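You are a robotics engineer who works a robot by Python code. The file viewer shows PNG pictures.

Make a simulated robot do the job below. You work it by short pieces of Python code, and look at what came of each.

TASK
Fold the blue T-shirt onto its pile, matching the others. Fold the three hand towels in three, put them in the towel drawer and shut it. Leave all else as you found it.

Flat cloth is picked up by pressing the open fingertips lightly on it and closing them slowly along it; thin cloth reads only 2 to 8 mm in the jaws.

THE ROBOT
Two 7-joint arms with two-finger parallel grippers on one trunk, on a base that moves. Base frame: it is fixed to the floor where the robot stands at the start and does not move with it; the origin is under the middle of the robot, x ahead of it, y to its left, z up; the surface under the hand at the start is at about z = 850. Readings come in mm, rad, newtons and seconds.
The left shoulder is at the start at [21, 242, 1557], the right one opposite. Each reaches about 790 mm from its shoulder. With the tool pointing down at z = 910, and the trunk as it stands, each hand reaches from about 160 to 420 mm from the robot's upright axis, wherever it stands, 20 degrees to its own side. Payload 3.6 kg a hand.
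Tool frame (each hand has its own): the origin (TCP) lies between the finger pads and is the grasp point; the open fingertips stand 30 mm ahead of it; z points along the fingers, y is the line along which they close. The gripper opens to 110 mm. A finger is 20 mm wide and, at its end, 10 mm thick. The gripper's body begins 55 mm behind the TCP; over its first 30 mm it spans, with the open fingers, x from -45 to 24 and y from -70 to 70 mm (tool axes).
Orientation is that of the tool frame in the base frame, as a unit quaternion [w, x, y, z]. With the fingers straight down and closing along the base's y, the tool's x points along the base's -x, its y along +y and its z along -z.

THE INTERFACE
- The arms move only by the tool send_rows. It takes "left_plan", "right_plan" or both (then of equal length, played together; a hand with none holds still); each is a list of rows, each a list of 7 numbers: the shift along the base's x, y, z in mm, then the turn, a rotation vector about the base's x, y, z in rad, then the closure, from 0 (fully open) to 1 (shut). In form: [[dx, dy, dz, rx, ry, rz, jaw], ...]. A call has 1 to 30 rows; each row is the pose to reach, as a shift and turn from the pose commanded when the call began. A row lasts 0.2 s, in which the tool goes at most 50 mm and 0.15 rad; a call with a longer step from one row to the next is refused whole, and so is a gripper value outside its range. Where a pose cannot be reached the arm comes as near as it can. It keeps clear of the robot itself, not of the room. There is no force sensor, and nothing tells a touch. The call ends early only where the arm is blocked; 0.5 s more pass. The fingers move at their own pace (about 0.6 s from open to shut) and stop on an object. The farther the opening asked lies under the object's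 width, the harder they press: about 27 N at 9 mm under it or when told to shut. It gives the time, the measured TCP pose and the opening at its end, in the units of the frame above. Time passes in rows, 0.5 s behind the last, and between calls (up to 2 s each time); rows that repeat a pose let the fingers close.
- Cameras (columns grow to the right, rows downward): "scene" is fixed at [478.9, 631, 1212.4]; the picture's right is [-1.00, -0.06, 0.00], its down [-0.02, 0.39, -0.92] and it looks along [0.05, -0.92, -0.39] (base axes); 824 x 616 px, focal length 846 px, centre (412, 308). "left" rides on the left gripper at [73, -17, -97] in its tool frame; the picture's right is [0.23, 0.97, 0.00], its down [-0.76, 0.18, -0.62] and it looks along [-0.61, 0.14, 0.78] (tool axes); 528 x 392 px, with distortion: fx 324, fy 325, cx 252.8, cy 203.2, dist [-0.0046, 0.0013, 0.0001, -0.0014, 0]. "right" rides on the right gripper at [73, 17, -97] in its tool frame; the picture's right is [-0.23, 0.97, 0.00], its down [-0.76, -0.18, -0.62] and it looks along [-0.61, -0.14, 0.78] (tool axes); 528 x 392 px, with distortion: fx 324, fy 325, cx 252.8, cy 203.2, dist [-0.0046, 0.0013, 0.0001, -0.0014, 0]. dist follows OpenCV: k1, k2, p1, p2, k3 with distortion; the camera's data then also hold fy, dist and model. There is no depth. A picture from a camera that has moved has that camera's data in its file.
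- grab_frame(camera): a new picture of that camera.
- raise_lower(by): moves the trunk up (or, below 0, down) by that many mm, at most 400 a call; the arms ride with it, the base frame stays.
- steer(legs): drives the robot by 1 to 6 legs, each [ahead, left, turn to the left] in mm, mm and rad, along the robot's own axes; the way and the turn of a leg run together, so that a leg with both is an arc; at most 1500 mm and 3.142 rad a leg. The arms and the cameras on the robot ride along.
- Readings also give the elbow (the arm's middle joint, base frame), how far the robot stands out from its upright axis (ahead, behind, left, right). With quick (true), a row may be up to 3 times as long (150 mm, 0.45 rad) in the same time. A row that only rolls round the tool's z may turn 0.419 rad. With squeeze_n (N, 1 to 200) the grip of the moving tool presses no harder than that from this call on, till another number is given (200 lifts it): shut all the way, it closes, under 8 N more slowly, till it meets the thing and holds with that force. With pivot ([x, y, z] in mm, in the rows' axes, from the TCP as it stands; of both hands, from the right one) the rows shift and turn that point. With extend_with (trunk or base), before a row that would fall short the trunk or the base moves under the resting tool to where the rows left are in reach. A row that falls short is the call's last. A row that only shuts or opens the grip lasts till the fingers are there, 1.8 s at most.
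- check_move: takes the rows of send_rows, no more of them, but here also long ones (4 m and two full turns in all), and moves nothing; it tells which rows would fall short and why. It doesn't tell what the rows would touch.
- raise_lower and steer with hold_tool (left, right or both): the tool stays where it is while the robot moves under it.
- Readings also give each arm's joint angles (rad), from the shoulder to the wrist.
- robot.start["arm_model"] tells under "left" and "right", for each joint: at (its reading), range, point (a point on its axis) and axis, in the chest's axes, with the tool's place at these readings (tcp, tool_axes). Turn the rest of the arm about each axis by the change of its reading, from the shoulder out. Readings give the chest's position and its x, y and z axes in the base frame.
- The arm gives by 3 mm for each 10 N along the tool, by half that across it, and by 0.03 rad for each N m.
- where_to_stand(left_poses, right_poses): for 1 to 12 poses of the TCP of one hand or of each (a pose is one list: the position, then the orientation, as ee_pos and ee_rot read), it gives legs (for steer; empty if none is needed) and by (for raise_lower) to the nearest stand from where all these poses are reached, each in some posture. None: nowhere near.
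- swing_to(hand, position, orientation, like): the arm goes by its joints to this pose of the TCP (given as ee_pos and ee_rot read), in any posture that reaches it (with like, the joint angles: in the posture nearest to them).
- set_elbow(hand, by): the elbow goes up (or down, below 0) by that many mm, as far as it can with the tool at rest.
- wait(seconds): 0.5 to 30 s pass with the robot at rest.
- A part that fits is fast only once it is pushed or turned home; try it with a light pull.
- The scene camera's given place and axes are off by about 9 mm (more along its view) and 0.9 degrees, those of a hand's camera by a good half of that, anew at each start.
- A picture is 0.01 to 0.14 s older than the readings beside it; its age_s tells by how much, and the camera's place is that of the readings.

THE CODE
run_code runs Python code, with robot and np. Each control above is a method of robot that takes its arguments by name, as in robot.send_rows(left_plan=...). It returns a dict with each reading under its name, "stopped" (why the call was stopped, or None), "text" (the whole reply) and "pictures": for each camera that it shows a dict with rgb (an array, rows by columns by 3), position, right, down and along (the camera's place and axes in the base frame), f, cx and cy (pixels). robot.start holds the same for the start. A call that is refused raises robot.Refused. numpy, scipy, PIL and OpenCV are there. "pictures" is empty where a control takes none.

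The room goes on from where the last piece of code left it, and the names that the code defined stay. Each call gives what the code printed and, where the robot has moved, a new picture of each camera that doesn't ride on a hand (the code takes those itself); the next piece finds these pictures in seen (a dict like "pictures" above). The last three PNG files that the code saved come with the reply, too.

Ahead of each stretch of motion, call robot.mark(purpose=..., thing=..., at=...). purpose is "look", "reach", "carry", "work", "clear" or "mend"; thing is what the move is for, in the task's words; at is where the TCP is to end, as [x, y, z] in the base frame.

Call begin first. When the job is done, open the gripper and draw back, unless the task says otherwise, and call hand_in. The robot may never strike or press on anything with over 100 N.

Request:
begin()

```text
The code runs in /workdir/runs/start0.
time: 0.0
left_ee_pos: [389.3, 133.4, 1042.3]
left_ee_rot: [-0.001, -0.001, 1.0, 0.003]
left_gripper_width: 110.0
left_joint angles: [0.201, -0.099, -0.23, 1.361, 0.571, -1.927, 0.871]
left_elbow: [110.1, 204.0, 1259.1]
right_ee_pos: [378.6, -285.8, 1026.1]
right_ee_rot: [-0.003, -0.002, 1.0, -0.003]
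right_gripper_width: 110.0
right_joint angles: [0.696, 0.747, -1.384, 1.4, 1.326, -1.264, 1.096]
right_elbow: [183.8, -433.0, 1369.9]
trunk travel left (down, up): [-671.0, 93.0]
robot x, y, heading: [2.7, 1.8, 0.002]
stands out: [450.0, 270.0, 300.0, 500.0]
chest position: [1.1, -0.2, 1557.3]
chest axes: [[1.0, 0.0, -0.0024], [0.0, 1.0, 0.0001], [0.0024, -0.0001, 1.0]]
at 0 s; pictures: scene
```

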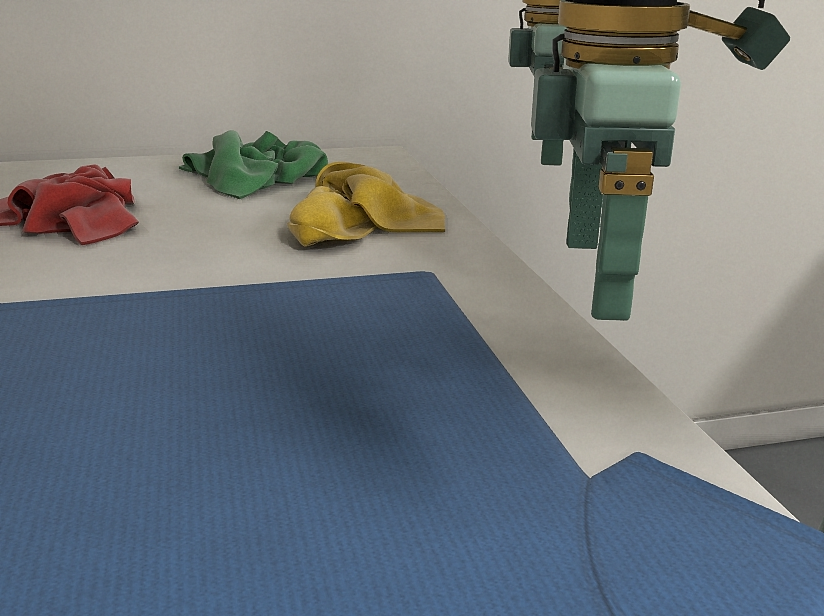

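```python
from PIL import Image
import json
print(robot.start.keys())
print(robot.start['text'])
print(robot.start['arm_model'])
def grab(c,name=None):
    r=robot.grab_frame(camera=c)
    p=r['pictures'][c]
    Image.fromarray(p['rgb']).save((name or c)+'.png')
    return p
pl=grab('left');pr=grab('right')
print({k:v for k,v in pl.items() if k!='rgb'})
print({k:v for k,v in pr.items() if k!='rgb'})
print([m for m in dir(robot) if not m.startswith('_')])
```

```text
dict_keys(['stopped', 'text', 'time', 'left_ee_pos', 'left_ee_rot', 'left_gripper_width', 'left_joint angles', 'left_elbow', 'right_ee_pos', 'right_ee_rot', 'right_gripper_width', 'right_joint angles', 'right_elbow', 'trunk travel left (down, up)', 'robot x, y, heading', 'stands out', 'chest position', 'chest axes', 'pictures', 'arm_model'])
time: 0.0
left_ee_pos: [389.3, 133.4, 1042.3]
left_ee_rot: [-0.001, -0.001, 1.0, 0.003]
left_gripper_width: 110.0
left_joint angles: [0.201, -0.099, -0.23, 1.361, 0.571, -1.927, 0.871]
left_elbow: [110.1, 204.0, 1259.1]
right_ee_pos: [378.6, -285.8, 1026.1]
right_ee_rot: [-0.003, -0.002, 1.0, -0.003]
right_gripper_width: 110.0
right_joint angles: [0.696, 0.747, -1.384, 1.4, 1.326, -1.264, 1.096]
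right_elbow: [183.8, -433.0, 1369.9]
trunk travel left (down, up): [-671.0, 93.0]
robot x, y, heading: [2.7, 1.8, 0.002]
stands out: [450.0, 270.0, 300.0, 500.0]
chest position: [1.1, -0.2, 1557.3]
chest axes: [[1.0, 0.0, -0.0024], [0.0, 1.0, 0.0001], [0.0024, -0.0001, 1.0]]
{'left': {'at': [0.20159, -0.09931, -0.23126, 1.36171, 0.57002, -1.92719, 0.87109], 'range': [[-1.15192, 2.96706], [-0.40143, 2.56563], [-2.56563, 2.56563], [0.03491, 2.51327], [-2.86234, 2.86234], [-2.86234, 2.86234], [-3.00197, 3.00197]], 'point': [[19.5, 173.9, 0.2], [19.5, 241.9, 0.2], [38.2, 232.6, -91.0], [109.4, 204.3, -297.6], [198.7, 180.3, -325.8], [388.7, 132.6, -323.7], [388.7, 132.9, -378.7]], 'axis': [[0.0, -1.0, 0.0001], [0.9797, 0.0, 0.2005], [-0.1995, 0.0993, 0.9749], [-0.2439, -0.9686, 0.0488], [-0.9698, 0.2437, -0.0103], [-0.662, -0.561, 0.4971], [-0.0002, -0.0052, 1.0]], 'slides': [False, False, False, False, False, False, False], 'tcp': [388.7, 133.6, -513.7], 'tool_axes': [[-1.0, -0.0011, -0.0002], [-0.0011, 1.0, 0.0052], [0.0002, 0.0052, -1.0]]}, 'right': {'at': [0.69604, 0.74665, -1.38387, 1.40045, 1.32662, -1.26379, 1.09676], 'range': [[-1.15192, 2.96706], [-0.40143, 2.56563], [-2.56563, 2.56563], [0.03491, 2.51327], [-2.86234, 2.86234], [-2.86234, 2.86234], [-3.00197, 3.00197]], 'point': [[19.5, -173.5, 0.3], [19.5, -241.5, 0.3], [63.6, -305.1, -52.4], [183.0, -432.4, -186.8], [252.9, -400.6, -245.5], [378.7, -284.0, -340.1], [378.5, -284.4, -395.1]], 'axis': [[0.0, -1.0, 0.0001], [-0.7672, -0.0001, -0.6414], [0.4708, -0.6793, -0.563], [0.6729, -0.1363, 0.7271], [0.6422, 0.5956, -0.4826], [0.7706, -0.3958, -0.4995], [-0.0026, -0.0069, -1.0]], 'slides': [False, False, False, False, False, False, False], 'tcp': [378.2, -285.3, -530.1], 'tool_axes': [[-1.0, -0.0037, 0.0027], [-0.0037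, 1.0, -0.0069], [-0.0026, -0.0069, -1.0]]}}
{'position': array([ 317.8,  115.1, 1139.3]), 'right': array([-0.2284,  0.9735,  0.0068]), 'down': array([0.7631, 0.1747, 0.6223]), 'along': array([ 0.6046,  0.1473, -0.7828]), 'f': 324.0, 'cx': 252.8, 'cy': 203.2, 'fy': 325.0, 'dist': array([-0.0046,  0.0013,  0.0001, -0.0014,  0.    ]), 'model': 'radial', 'age_s': 0.089}
{'position': array([ 306.2, -267.7, 1123.4]), 'right': array([ 0.2232,  0.9748, -0.0069]), 'down': array([ 0.7657, -0.171 ,  0.6201]), 'along': array([ 0.6032, -0.1438, -0.7845]), 'f': 324.0, 'cx': 252.8, 'cy': 203.2, 'fy': 325.0, 'dist': array([-0.0046,  0.0013,  0.0001, -0.0014,  0.    ]), 'model': 'radial', 'age_s': 0.094}
['Refused', 'start']
at 0 s; pictures: left.png, right.png
```

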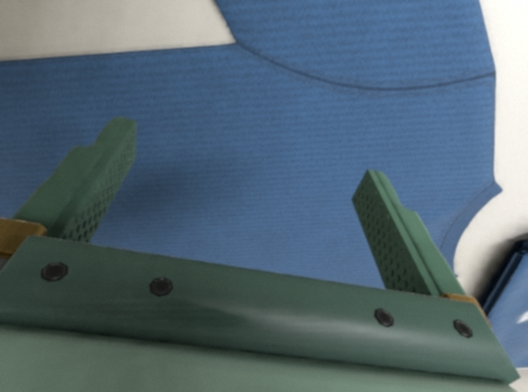

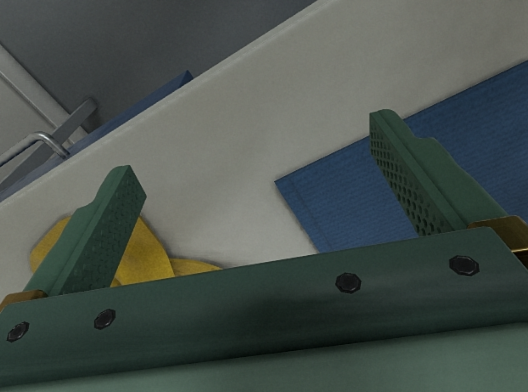

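```python
import cv2
from scipy.spatial.transform import Rotation as R
ps=robot.start['pictures']['scene']
print({k:v for k,v in ps.items() if k!='rgb'})
def proj(p,P):
    P=np.asarray(P,float); d=P-p['position']
    x=d@p['right'];y=d@p['down'];z=d@p['along']
    z=np.where(z>1,z,np.nan)
    a=x/z;b=y/z
    if 'dist' in p and p['dist'] is not None:
        k1,k2,p1,p2,k3=p['dist'];r2=a*a+b*b
        rad=1+k1*r2+k2*r2*r2+k3*r2**3
        a,b=a*rad+2*p1*a*b+p2*(r2+2*a*a), b*rad+p1*(r2+2*b*b)+2*p2*a*b
    return np.stack([p['f']*a+p['cx'],p.get('fy',p['f'])*b+p['cy']],-1)
def ray(p,u,v):
    a=(u-p['cx'])/p['f'];b=(v-p['cy'])/p.get('fy',p['f'])
    if 'dist' in p and p['dist'] is not None:
        K=np.array([[p['f'],0,p['cx']],[0,p.get('fy',p['f']),p['cy']],[0,0,1.]])
        a,b=cv2.undistortPoints(np.array([[[u,v]]],float),K,np.array(p['dist'],float))[0,0]
    d=a*p['right']+b*p['down']+p['along']
    return d/np.linalg.norm(d)
def hit(p,u,v,z=850):
    d=ray(p,u,v);t=(z-p['position'][2])/d[2]
    return np.round(p['position']+t*d,1)
def tri(obs):
    A=np.zeros((3,3));b=np.zeros(3)
    for p,u,v in obs:
        d=ray(p,u,v);M=np.eye(3)-np.outer(d,d);A+=M;b+=M@p['position']
    X=np.linalg.solve(A,b)
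    return np.round(X,1),[np.round(proj(p,X)-[u,v],1) for p,u,v in obs]
def top(p,xr,yr,z=850,s=1.0,grid=100,name=None):
    # picture: up=+x, left=+y
    xs=np.arange(xr[1],xr[0],-1/s);ys=np.arange(yr[1],yr[0],-1/s)
    X,Y=np.meshgrid(xs,ys,indexing='ij')
    uv=proj(p,np.stack([X,Y,np.full_like(X,z)],-1))
    uv=np.nan_to_num(uv,nan=-10).astype(np.float32)
    im=cv2.remap(np.ascontiguousarray(p['rgb']),uv[...,0],uv[...,1],cv2.INTER_LINEAR)
    if grid:
        ov=im.copy()
        for x in range(int(np.ceil(xr[0]/grid))*grid,int(xr[1])+1,grid):
            r=int((xr[1]-x)*s);cv2.line(ov,(0,r),(im.shape[1],r),(255,255,0),1)
        for y in range(int(np.ceil(yr[0]/grid))*grid,int(yr[1])+1,grid):
            c=int((yr[1]-y)*s);cv2.line(ov,(c,0),(c,im.shape[0]),(255,255,0),1)
        im=cv2.addWeighted(im,0.7,ov,0.3,0)
        for x in range(int(np.ceil(xr[0]/grid))*grid,int(xr[1])+1,grid):
            r=int((xr[1]-x)*s);cv2.putText(im,str(x),(2,r-2),0,0.4,(255,60,60),1)
        for y in range(int(np.ceil(yr[0]/grid))*grid,int(yr[1])+1,grid):
            c=int((yr[1]-y)*s);cv2.putText(im,str(y),(c+2,12),0,0.4,(255,60,60),1)
    if name: Image.fromarray(im).save(name+'.png')
    return im
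top(ps,(100,1300),(-1100,500),s=0.7,name='ts')
top(pl,(100,900),(-400,800),s=0.8,name='tl')
top(pr,(0,900),(-900,200),s=0.8,name='tr')
for uv in [(432,272),(589,477),(638,453),(0,303),(823,533),(693,419),(400,146),(0,161)]: print(uv,hit(ps,*uv))
for uv in [(236,42),(495,73),(500,187),(0,61),(215,0),(481,0)]: print(uv,hit(pl,*uv))
for uv in [(275,181),(527,60),(0,207),(315,0)]: print(uv,hit(pr,*uv))
```

```text
{'position': array([ 478.9,  631. , 1212.4]), 'right': array([-0.9984, -0.0571,  0.    ]), 'down': array([-0.0221,  0.3862, -0.9222]), 'along': array([ 0.0527, -0.9207, -0.3868]), 'f': 846.2, 'cx': 412.0, 'cy': 308.0, 'age_s': 0.091}
(432, 272) [ 510.2 -347.5  850. ]
(589, 477) [377.  88. 850.]
(638, 453) [334.1  52.5 850. ]
(0, 303) [ 991.1 -219.7  850. ]
(823, 533) [227.7 146.  850. ]
(693, 419) [277.8  -3.5 850. ]
(400, 146) [  601.4 -1082.    850. ]
(0, 161) [1346.8 -904.3  850. ]
(236, 42) [380.7 117.8 850. ]
(495, 73) [353.1 342.8 850. ]
(500, 187) [457.7 431.8 850. ]
(0, 61) [440.1 -72.6 850. ]
(215, 0) [355.6  96.5 850. ]
(481, 0) [308.6 295.2 850. ]
(275, 181) [ 493.3 -289.3  850. ]
(527, 60) [422.7 -71.9 850. ]
(0, 207) [ 461.4 -588.5  850. ]
(315, 0) [ 344.9 -232.4  850. ]
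at 0 s; pictures: ts.png, tl.png, tr.png
```

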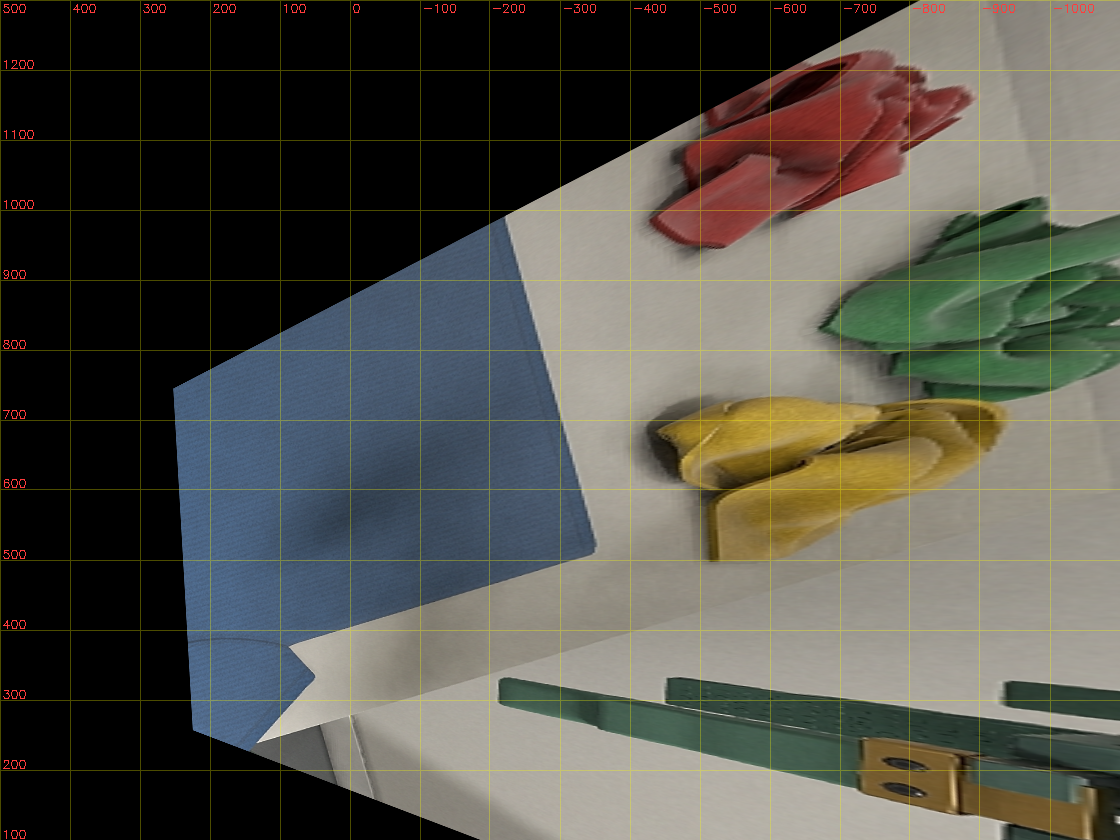

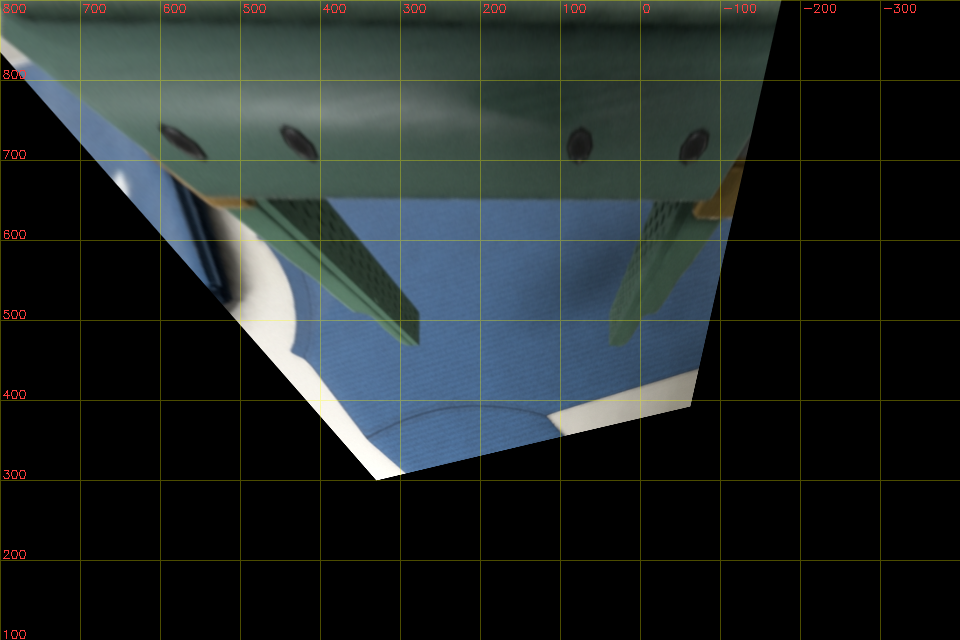

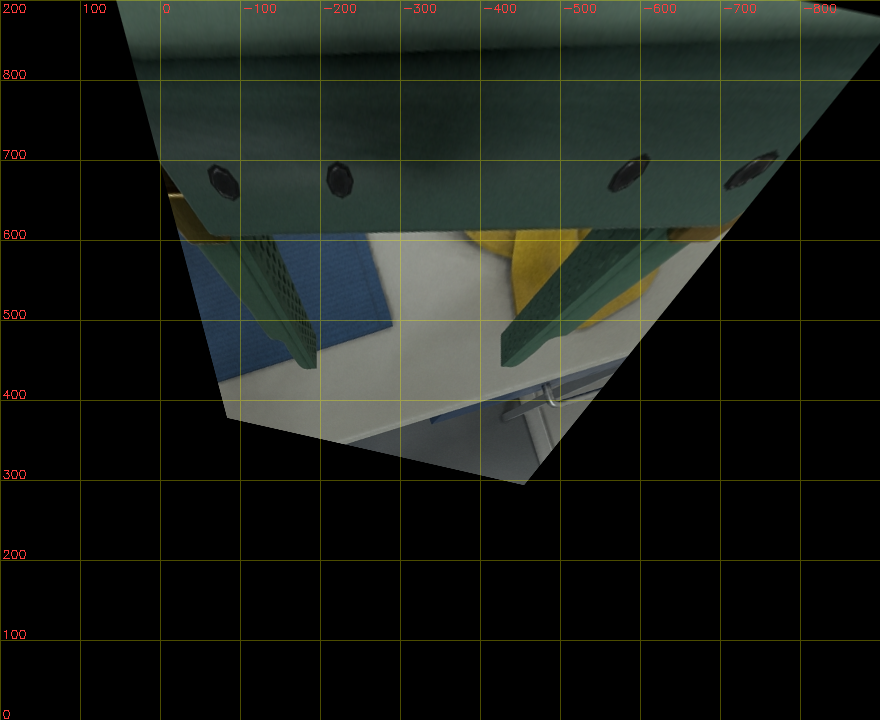

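```python
import time
from scipy.spatial.transform import Slerp
Q0=R.from_quat([0,1,0,0])
def q2R(q): return R.from_quat([q[1],q[2],q[3],q[0]])
def R2q(r):
    q=r.as_quat();return [float(q[3]),float(q[0]),float(q[1]),float(q[2])]
def ori(yaw=0,pitch=0,roll=0,spin=0):
    # pitch>0 tilts the fingers toward heading yaw; roll>0 tilts them to the left of it; spin about the vertical before tilting
    return R.from_rotvec([0,0,yaw])*R.from_rotvec([0,-pitch,0])*R.from_rotvec([roll,0,0])*R.from_rotvec([0,0,spin])*Q0
S={'last':robot.start,'jaw':{'left':0.,'right':0.},'cmd':{}}
def sync(r=None):
    r=r or S['last'];S['last']=r
    for h in('left','right'): S['cmd'][h]=(np.array(r[h+'_ee_pos'],float),q2R(r[h+'_ee_rot']))
sync()
def show(r=None):
    r=r or S['last']
    print('t',r['time'],'stopped',r['stopped'],'| base',r['robot x, y, heading'],'chest',r['chest position'])
    for h in('left','right'): print('  ',h,r[h+'_ee_pos'],r[h+'_ee_rot'],'w',r[h+'_gripper_width'],'elbow',r[h+'_elbow'],r[h+'_joint angles'])
def pose(p,r): return [float(v) for v in p]+R2q(r)
for d in (500,600,700,800,900,1000):
    for pit in (0,0.6):
        r=robot.where_to_stand(left_poses=[pose([d,200,880],ori(0,pit))])
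        print(d,pit,r['text'])
```

```text
500 0 legs: []
by: -300.0
500 0.6 legs: []
by: -200.0
600 0 legs: []
by: -500.0
600 0.6 legs: []
by: -400.0
700 0 legs: [[150.0, -75.0, 0.0]]
by: -400.0
700 0.6 legs: []
by: -500.0
800 0 legs: [[150.0, 0.0, 0.0], [0.0, 0.0, -0.524]]
by: -400.0
800 0.6 legs: [[150.0, -75.0, 0.0]]
by: -400.0
900 0 legs: [[150.0, 0.0, 0.0], [0.0, 0.0, -1.047]]
by: -400.0
900 0.6 legs: [[150.0, 0.0, 0.0], [0.0, 0.0, -0.524]]
by: -400.0
1000 0 legs: None
by: None
1000 0.6 legs: [[150.0, 0.0, 0.0], [0.0, 0.0, -1.047]]
by: -400.0
at 0 s; pictures: scene
```

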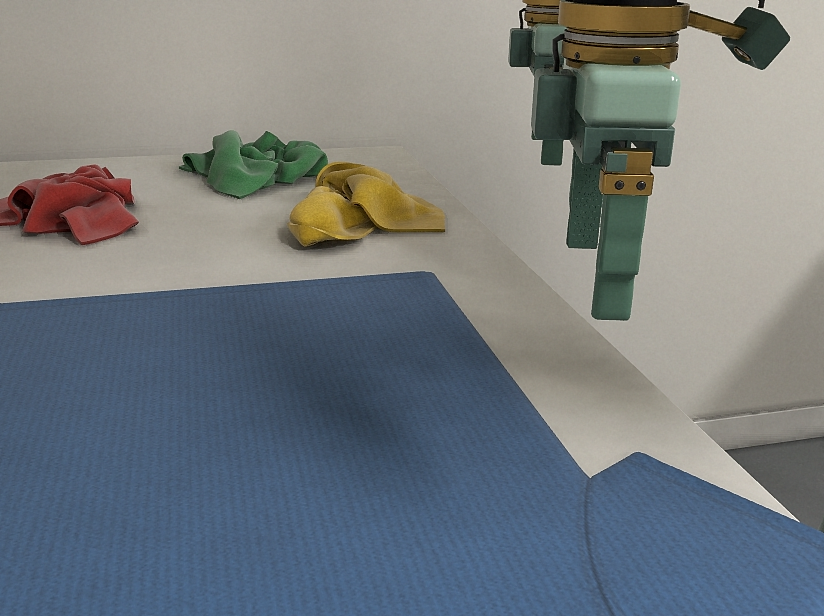

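```python
def seg_n(a,b,v=45,w=0.135):
    return max(1,int(np.ceil(max(np.linalg.norm(b[0]-a[0])/v,(b[1]*a[1].inv()).magnitude()/w)-1e-6)))
def plan(L=None,Rr=None,v=45,w=0.135):
    """L,Rr: lists of waypoints dict(p=,r=,j=,n=,v=), played together. returns absolute rows"""
    W={'left':L,'right':Rr};W={h:x for h,x in W.items() if x}
    cur={h:(S['cmd'][h][0],S['cmd'][h][1],S['jaw'][h]) for h in W}
    out={h:[] for h in W}
    for i in range(max(len(x) for x in W.values())):
        nx={};n=1
        for h,x in W.items():
            wp=x[i] if i<len(x) else {}
            c=cur[h]
            nx[h]=(np.array(wp.get('p',c[0]),float),wp.get('r',c[1]),wp.get('j',c[2]))
            n=max(n,seg_n(c,nx[h],wp.get('v',v),w),wp.get('n',1))
        for h in W:
            a,b=cur[h],nx[h];dr=(b[1]*a[1].inv()).as_rotvec()
            for k in range(1,n+1):
                t=k/n;out[h].append((a[0]+t*(b[0]-a[0]),R.from_rotvec(t*dr)*a[1],a[2]+t*(b[2]-a[2])))
            cur[h]=b
    return out
def rel(h,rows,ref=None):
    p0,r0=ref or S['cmd'][h]
    return [[float(x) for x in list(p-p0)+list((r*r0.inv()).as_rotvec())+[min(1,max(0,j))]] for p,r,j in rows]
def check(pl_):
    n=len(next(iter(pl_.values())));idx=sorted(set(np.linspace(0,n-1,min(n,30)).round().astype(int)))
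    r=robot.check_move(**{h+'_plan':rel(h,[x[i] for i in idx]) for h,x in pl_.items()})
    print(n,'rows:',r['text']);return r
def play(pl_,quiet=False,**kw):
    n=len(next(iter(pl_.values())));k=int(np.ceil(n/30));cuts=np.linspace(0,n,k+1).round().astype(int)
    for a,b in zip(cuts[:-1],cuts[1:]):
        r=robot.send_rows(**{h+'_plan':rel(h,x[a:b]) for h,x in pl_.items()},**kw)
        S['last']=r
        bad=False
        for h,x in pl_.items():
            S['cmd'][h]=(x[b-1][0],x[b-1][1]);S['jaw'][h]=x[b-1][2]
            e=np.array(r[h+'_ee_pos'])-x[b-1][0];er=(q2R(r[h+'_ee_rot'])*x[b-1][1].inv()).magnitude()
            if np.linalg.norm(e)>3 or er>0.03: print('  off',h,e.round(1),round(er,3))
            if np.linalg.norm(e)>15: bad=True
        if r['stopped'] or bad:
            print(r['text']);sync(r);raise RuntimeError('stopped: %s'%r['stopped'])
    if not quiet: show(r)
    return r
def go(L=None,Rr=None,v=45,quiet=False,**kw): return play(plan(L,Rr,v),quiet,**kw)
P=plan([dict(p=[400,300,1380],r=ori(0.45,0.12))],[dict(p=[430,-230,1380],r=ori(-0.1,0.25))])
check(P)
```

```text
9 rows: every row is in reach
at 0 s; pictures: scene
```

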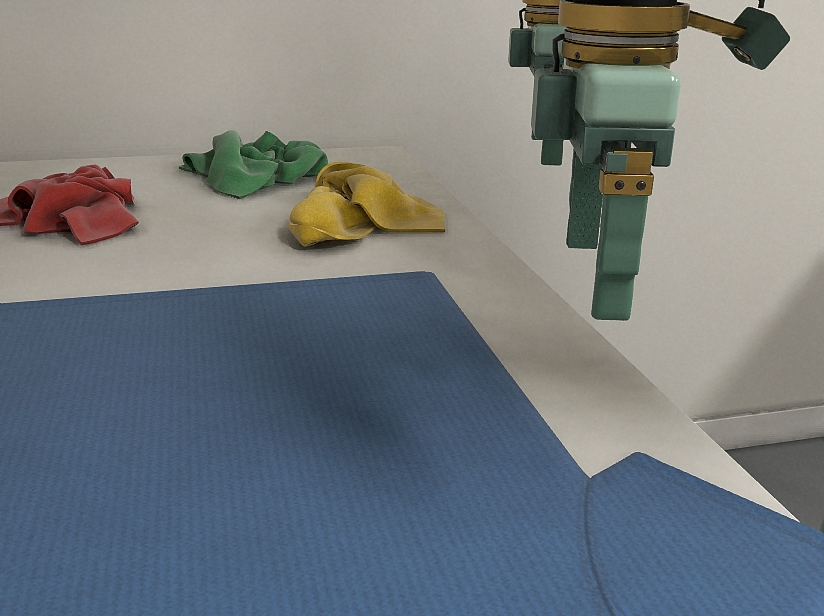

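```python
robot.mark(purpose='look',thing='the pile of T-shirts, the blue T-shirt and the towels',at=[400,310,1380])
go([dict(p=[400,310,1380],r=ori(0.55,0.2))],[dict(p=[430,-230,1380],r=ori(0.2,0.3))])
pl1=grab('left');pr1=grab('right')
```

```text
t 3.6 stopped None | base [2.7, 1.8, 0.002] chest [1.5, -0.2, 1557.8]
   left [400.0, 310.7, 1379.7] [0.094, -0.269, 0.958, 0.026] w 110.0 elbow [182.0, 504.0, 1502.0] [1.148, 1.075, -1.03, 2.096, 2.08, -2.241, 2.26]
   right [430.3, -229.2, 1379.6] [0.15, -0.097, 0.984, 0.013] w 110.0 elbow [220.1, -479.0, 1511.9] [1.299, 0.949, -1.229, 2.086, 1.862, -1.902, 1.496]
at 4 s; pictures: scene, left.png, right.png
```

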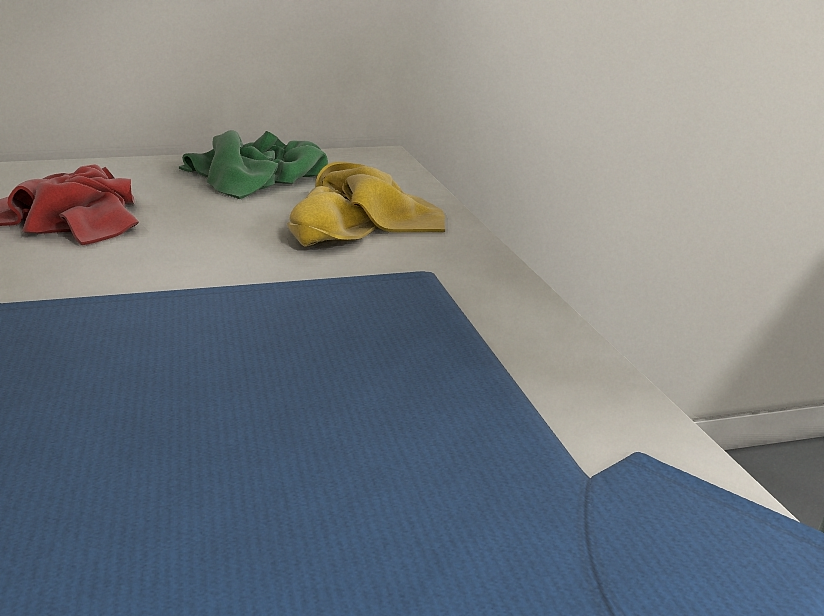

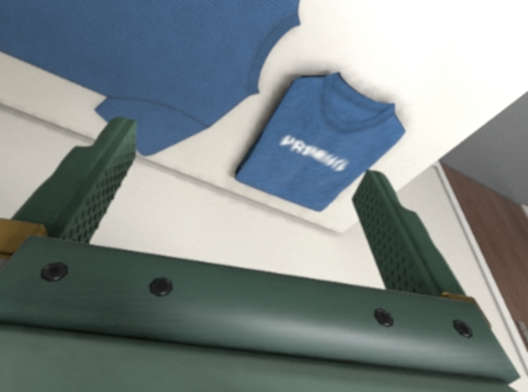

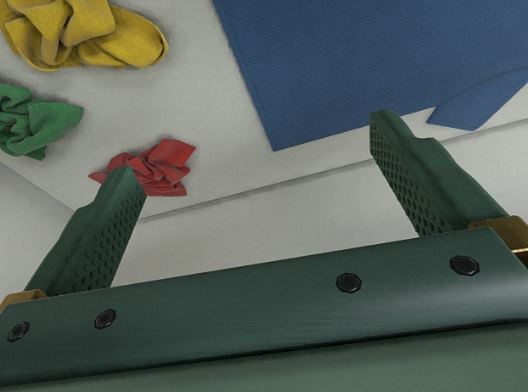

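```python
TH=0.30
def T2B(t):
    t=np.asarray(t,float);c,s=np.cos(TH),np.sin(TH)
    o=t.copy();o[...,0]=c*t[...,0]-s*t[...,1];o[...,1]=s*t[...,0]+c*t[...,1];return o
def B2T(t):
    t=np.asarray(t,float);c,s=np.cos(TH),np.sin(TH)
    o=t.copy();o[...,0]=c*t[...,0]+s*t[...,1];o[...,1]=-s*t[...,0]+c*t[...,1];return o
def topT(p,xr,yr,z=850,s=1.0,grid=100,name=None,alpha=0.25):
    xs=np.arange(xr[1],xr[0],-1/s);ys=np.arange(yr[1],yr[0],-1/s)
    X,Y=np.meshgrid(xs,ys,indexing='ij')
    uv=proj(p,T2B(np.stack([X,Y,np.full_like(X,z)],-1)))
    uv=np.nan_to_num(uv,nan=-10).astype(np.float32)
    im=cv2.remap(np.ascontiguousarray(p['rgb']),uv[...,0],uv[...,1],cv2.INTER_CUBIC)
    if grid:
        ov=im.copy()
        for x in range(int(np.ceil(xr[0]/grid))*grid,int(xr[1])+1,grid):
            r=int((xr[1]-x)*s);cv2.line(ov,(0,r),(im.shape[1],r),(255,255,0),1)
        for y in range(int(np.ceil(yr[0]/grid))*grid,int(yr[1])+1,grid):
            c=int((yr[1]-y)*s);cv2.line(ov,(c,0),(c,im.shape[0]),(255,255,0),1)
        im=cv2.addWeighted(im,1-alpha,ov,alpha,0)
        for x in range(int(np.ceil(xr[0]/grid))*grid,int(xr[1])+1,grid):
            r=int((xr[1]-x)*s);cv2.putText(im,str(x),(2,r-2),0,0.4,(255,60,60),1)
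        for y in range(int(np.ceil(yr[0]/grid))*grid,int(yr[1])+1,grid):
            c=int((yr[1]-y)*s);cv2.putText(im,str(y),(c+2,12),0,0.4,(255,60,60),1)
    if name: Image.fromarray(im).save(name+'.png')
    return im
def hT(p,u,v,z=850): return B2T(hit(p,u,v,z)).round(1)
def crop(p,x0,y0,x1,y1,k=4,name='crop',rot=False):
    im=cv2.resize(np.ascontiguousarray(p['rgb'][y0:y1,x0:x1]),None,fx=k,fy=k,interpolation=cv2.INTER_CUBIC)
    if rot: im=np.ascontiguousarray(im[::-1,::-1])
    if name: Image.fromarray(im).save(name+'.png')
    return im
topT(pl1,(200,1250),(-400,1000),s=0.8,name='tl')
topT(pr1,(200,1250),(-1300,300),s=0.7,name='tr')
crop(pl1,210,40,440,240,4)
```

```text
at 4 s; pictures: tl.png, tr.png, crop.png
```

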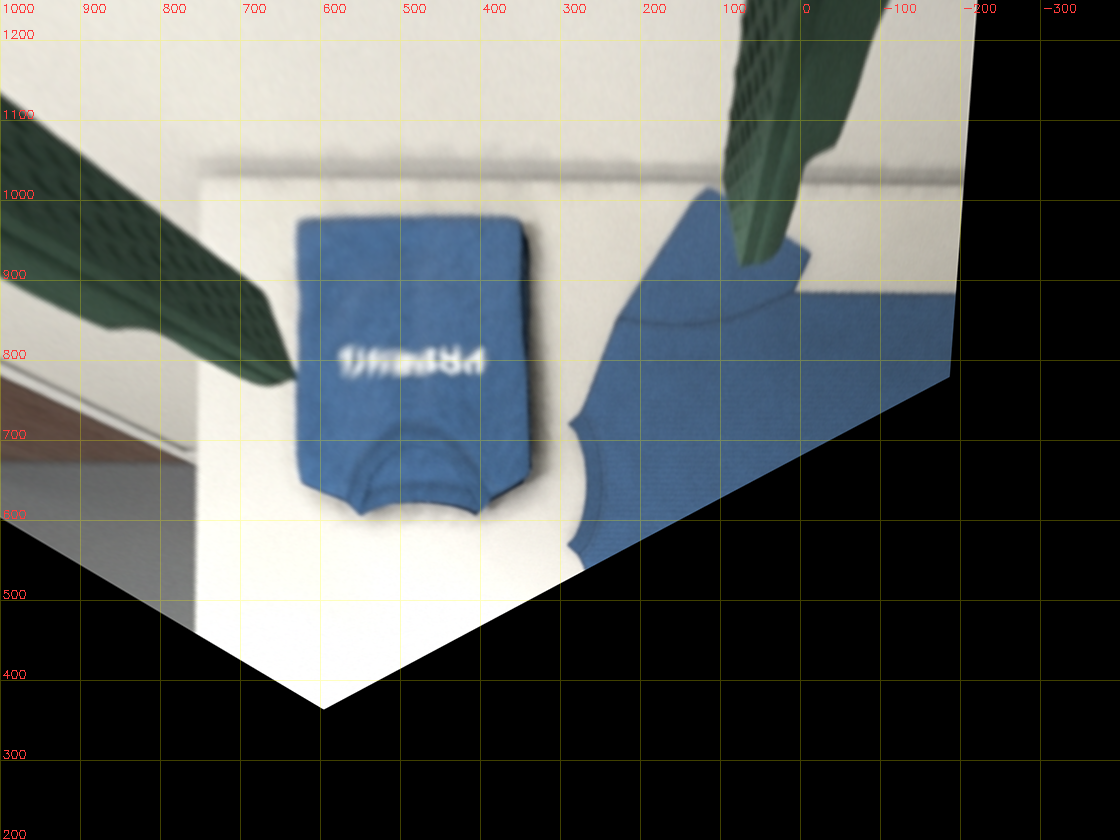

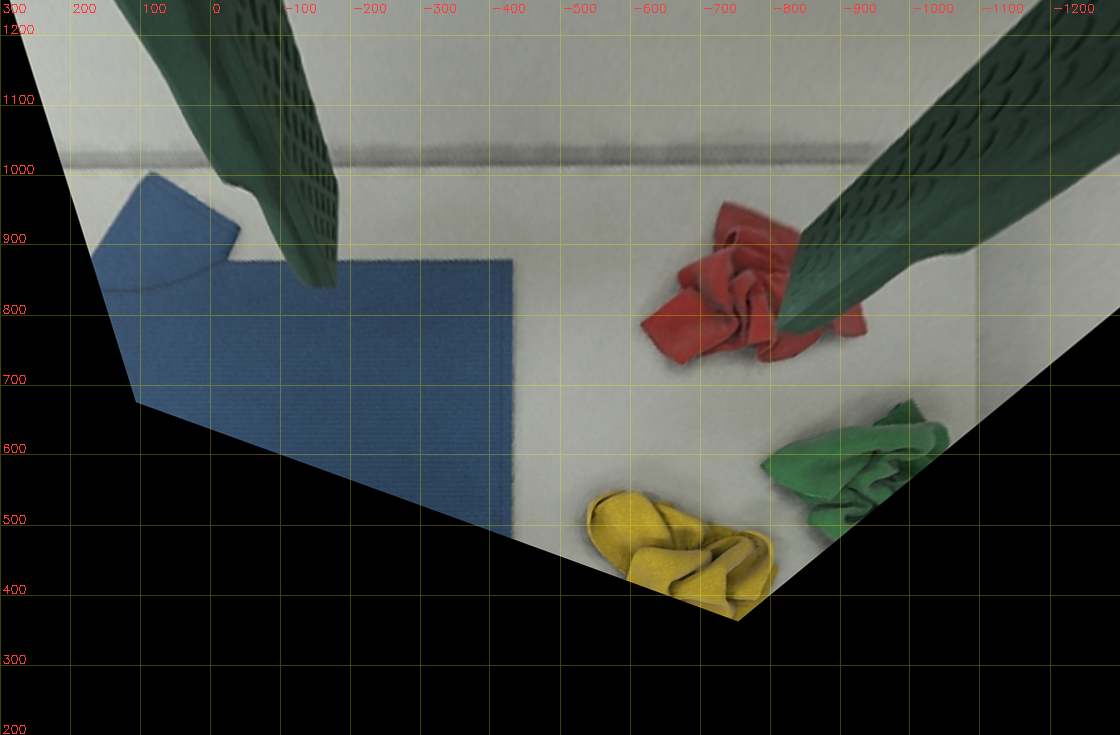

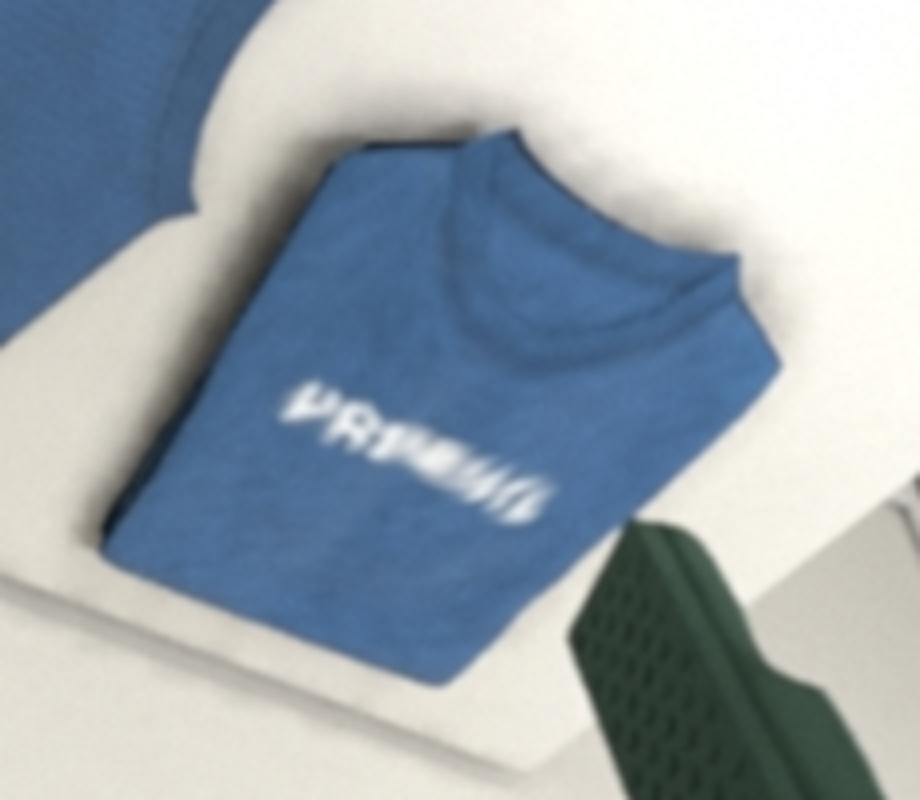

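```python
crop(pr,0,0,260,220,4,'crop')
crop(pl,400,150,528,392,4,'crop2')
for uv in [(188,70),(193,78),(92,97),(40,135),(0,160),(68,155)]: print(uv,[hT(pr,*uv,z=z) for z in (820,780,700)])
for z in (880,1000,1200):
  for pit in (0,0.5,1.0,1.4):
    out=[]
    for d in (550,600,650,700,750,800,850,900):
        r=robot.where_to_stand(left_poses=[pose([d,242,z],ori(0,pit))])
        if r.get('legs')==[]: out.append((d,r['by']))
    print(z,pit,out)
```

```text
(188, 70) [array([ 258.5, -442.4,  820. ]), array([ 264.5, -455.1,  780. ]), array([ 276.4, -480.4,  700. ])]
(193, 78) [array([ 266.5, -442.7,  820. ]), array([ 273.5, -455.4,  780. ]), array([ 287.5, -480.9,  700. ])]
(92, 97) [array([ 232.7, -536.6,  820. ]), array([ 235.3, -561.7,  780. ]), array([ 240.4, -612. ,  700. ])]
(40, 135) [array([ 234.1, -613.5,  820. ]), array([ 236.8, -648.7,  780. ]), array([ 242.2, -719.2,  700. ])]
(0, 160) [array([ 231.9, -676.7,  820. ]), array([ 234.3, -720.2,  780. ]), array([ 239.2, -807.3,  700. ])]
(68, 155) [array([ 264.5, -607.3,  820. ]), array([ 271.3, -641.7,  780. ]), array([ 284.8, -710.6,  700. ])]
880 0 [(550, -400.0), (600, -500.0)]
880 0.5 [(550, -300.0), (600, -400.0)]
880 1.0 [(550, -300.0), (600, -300.0), (650, -400.0), (700, -500.0), (750, -500.0), (800, -600.0)]
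880 1.4 [(550, -300.0), (600, -400.0), (650, -400.0), (700, -500.0), (750, -500.0), (800, -600.0), (850, -600.0)]
1000 0 []
1000 0.5 [(550, -200.0), (600, -300.0)]
1000 1.0 [(550, -200.0), (600, -200.0), (650, -300.0), (700, -400.0), (750, -500.0)]
1000 1.4 [(550, -200.0), (600, -300.0), (650, -300.0), (700, -400.0), (750, -500.0)]
1200 0 []
1200 0.5 [(550, 0.0)]
1200 1.0 [(550, 0.0), (600, -100.0)]
1200 1.4 [(550, 0.0), (600, -100.0), (650, -200.0)]
at 4 s; pictures: scene, crop.png, crop2.png
```

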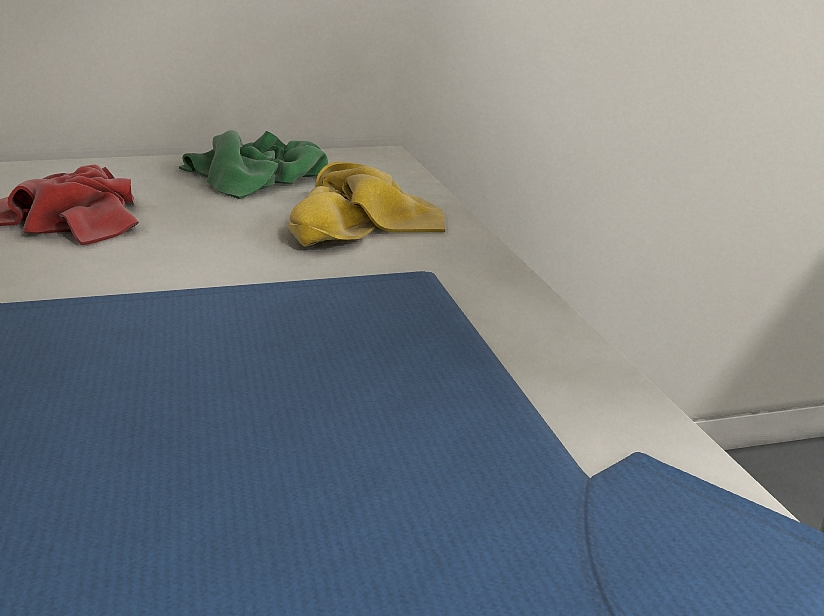

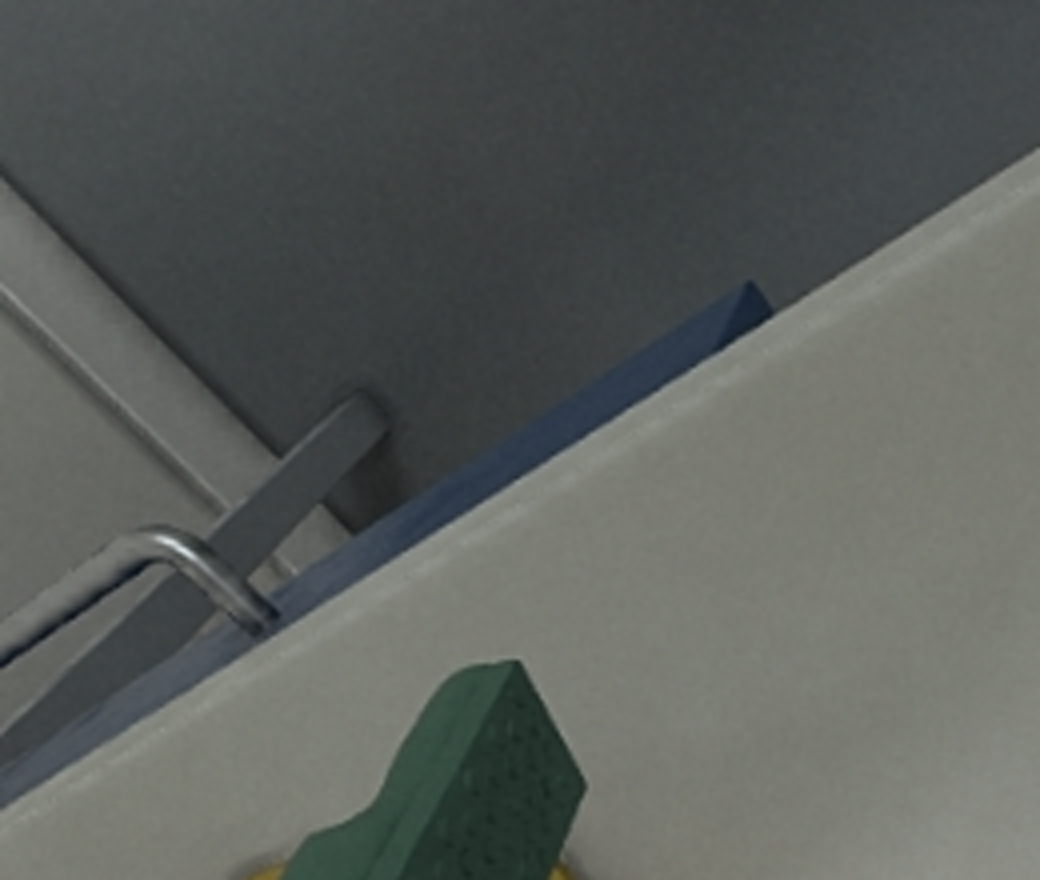

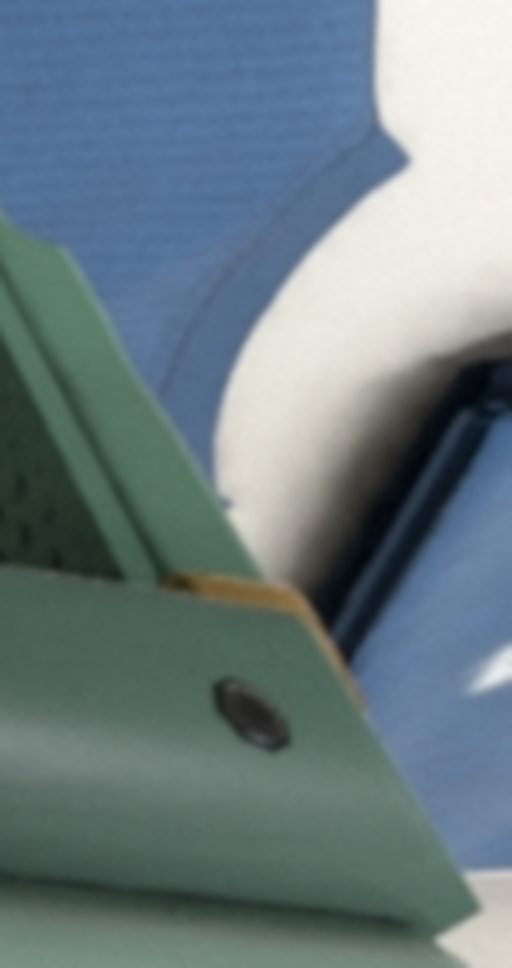

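```python
P=plan([dict(p=[250,500,1330],r=ori(1.5,0.45))],[dict(p=[280,-400,1250],r=ori(2.1,0.3))])
check(P)
```

```text
15 rows: every row is in reach
at 4 s; pictures: scene
```

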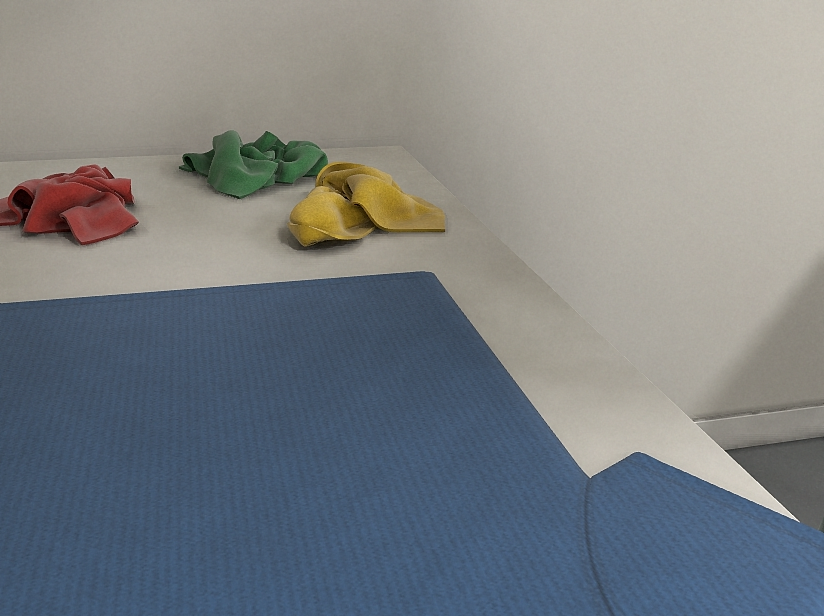

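```python
robot.mark(purpose='look',thing='room for the trunk and base at the table',at=[280,-400,1250])
play(P)
pl2=grab('left');pr2=grab('right')
crop(pl2,0,0,528,392,2,'left',True);crop(pr2,0,0,528,392,2,'right',True);
```

```text
t 7.3 stopped None | base [2.7, 1.8, 0.002] chest [1.4, 0.1, 1557.8]
   left [249.7, 500.8, 1330.1] [0.163, -0.664, 0.713, 0.153] w 110.0 elbow [2.2, 553.2, 1587.0] [0.894, 1.761, -1.189, 2.337, 1.663, -1.855, 2.768]
   right [280.0, -400.0, 1249.4] [-0.077, 0.857, -0.492, -0.132] w 110.0 elbow [57.9, -551.9, 1535.0] [0.709, 1.522, -1.108, 1.99, 2.114, -1.48, -1.283]
at 7 s; pictures: scene, left.png, right.png
```

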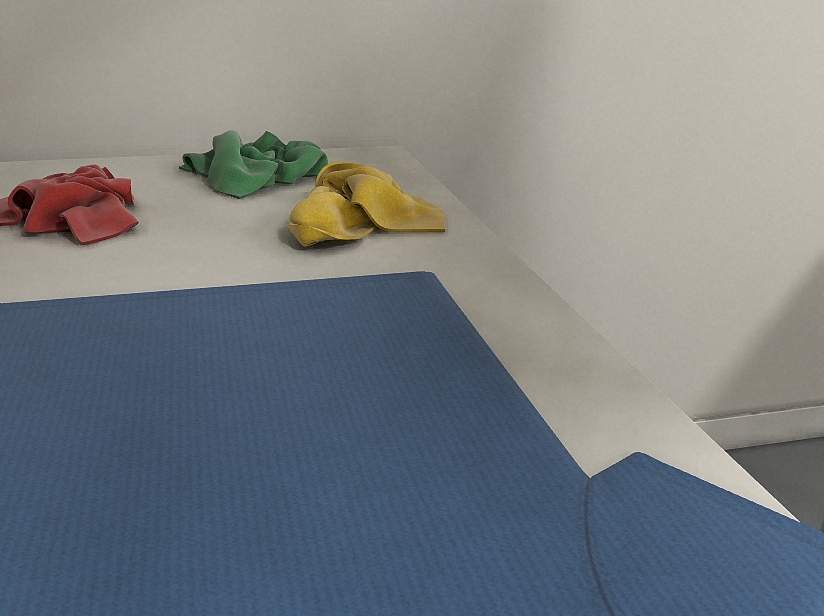

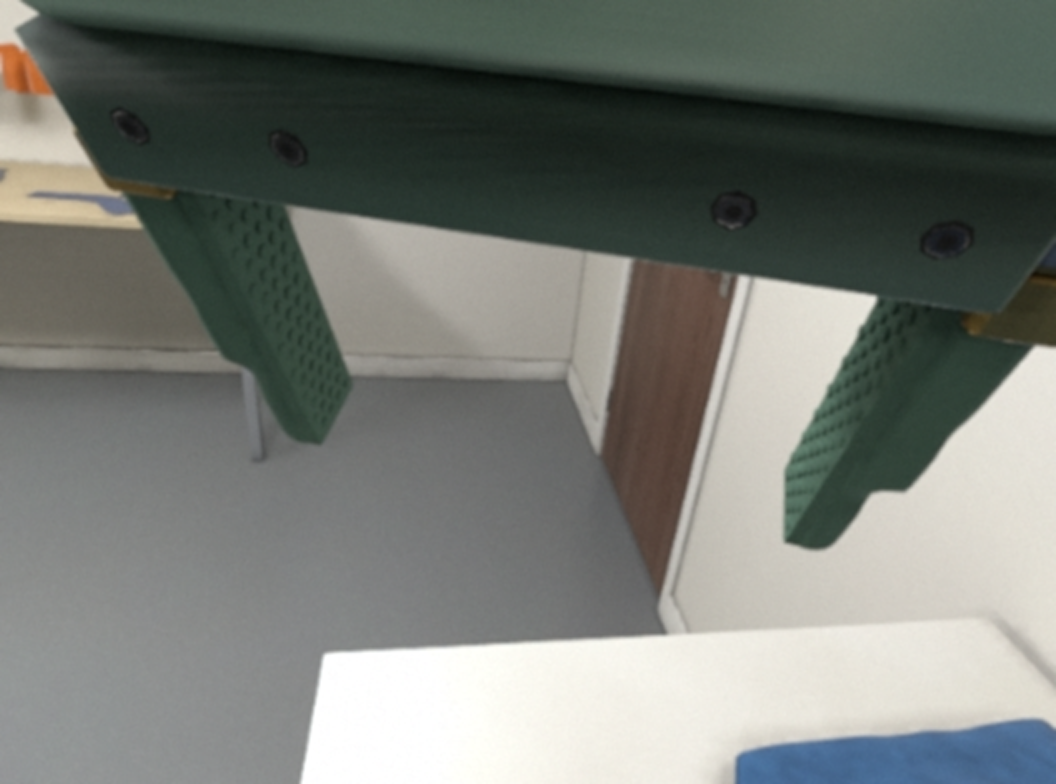

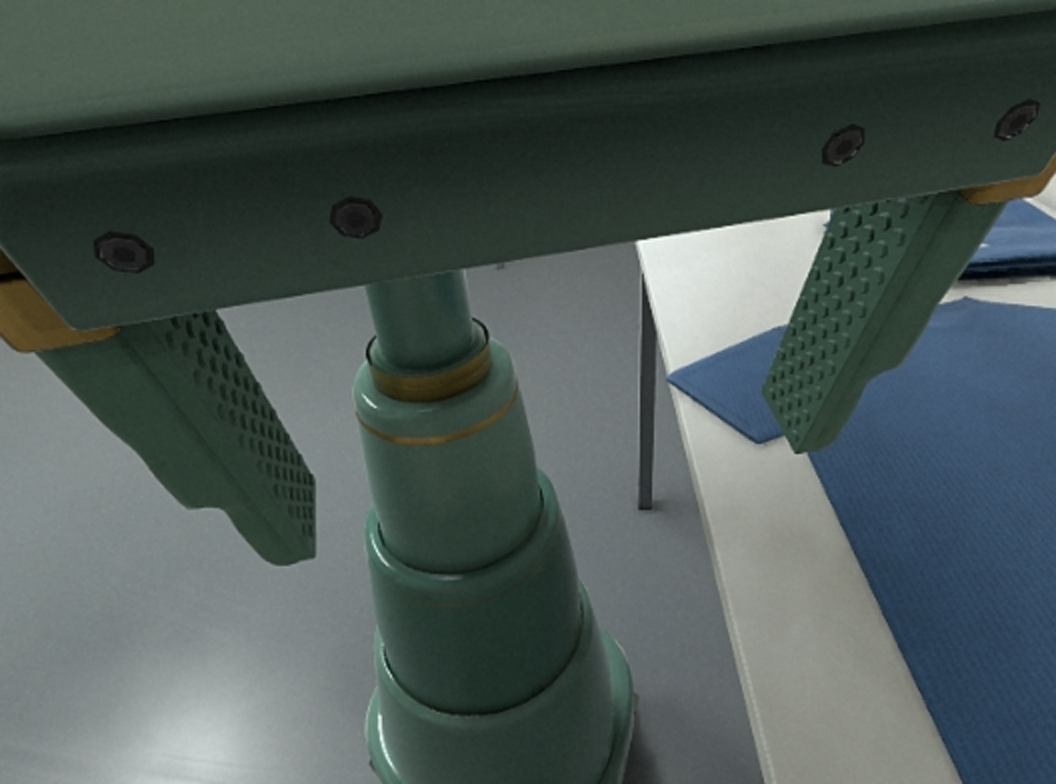

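```python
def un(X,Y): return 527.25-X/2,391.25-Y/2
def closest_axis(p,u,v,ax=(2.7,1.8)):
    d=ray(p,u,v);o=p['position'];t=-((o[:2]-ax)@d[:2])/(d[:2]@d[:2]);q=o+t*d
    return q.round(0),round(np.linalg.norm(q[:2]-ax))
for XY in [(467,290),(368,300),(490,350),(515,375),(355,395),(540,490),(556,490),(366,530),(580,600),(590,600),(376,650),(603,640),(634,690),(366,720)]:
    print(XY,closest_axis(pr2,*un(*XY)))
print('corner',tri([(pr2,*un(636,241)),(pl2,*un(323,654))]))
print('corner T',B2T(tri([(pr2,*un(636,241)),(pl2,*un(323,654))])[0]), hT(pl2,*un(323,654)),hT(pl2,*un(985,620)))
print('leg foot',hT(pr2,*un(645,509),z=0))
for XY in [(665,600),(603,455),(570,380),(258,460)]: print('floor',hT(pl2,*un(*XY),z=0))
for XY in [(667,378),(758,442),(965,297),(770,780)]: print('shirt',hT(pr2,*un(*XY)))
crop(pr2,0,220,100,310,8,'crop',True);
topT(pr2,(150,700),(-500,800),s=0.8,name='tr');
```

```text
(467, 290) (array([  45.,   24., 1036.]), 47)
(368, 300) (array([ -35.,  -27., 1043.]), 48)
(490, 350) (array([ 58.,  29., 965.]), 62)
(515, 375) (array([ 80.,  36., 931.]), 85)
(355, 395) (array([-61., -52., 945.]), 83)
(540, 490) (array([ 94.,  40., 761.]), 99)
(556, 490) (array([114.,  43., 762.]), 118)
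(366, 530) (array([-80., -76., 767.]), 113)
(580, 600) (array([135.,  46., 555.]), 139)
(590, 600) (array([149.,  47., 559.]), 153)
(376, 650) (array([ -98., -106.,  568.]), 148)
(603, 640) (array([166.,  47., 472.]), 169)
(634, 690) (array([213.,  42., 372.]), 214)
(366, 720) (array([-117., -147.,  460.]), 191)
corner (array([ 15.2, 890.5, 735.1]), [array([5.4, 2.4]), array([-10.7,  -4.9])])
corner T [277.68185867 846.23523643 735.1       ] [271.6 762.1 850. ] [1010.9  751.6  850. ]
leg foot [320.  703.1   0. ]
floor [1067.2 1619.     0. ]
floor [1065.3 2383.4    0. ]
floor [1058.9 3037.2    0. ]
floor [-218.7 2368.7    0. ]
shirt [266.1 108.1 850. ]
shirt [346.3 -21.1 850. ]
shirt [714.7 274.4 850. ]
shirt [ 268.4 -360.   850. ]
at 7 s; pictures: crop.png, tr.png
```

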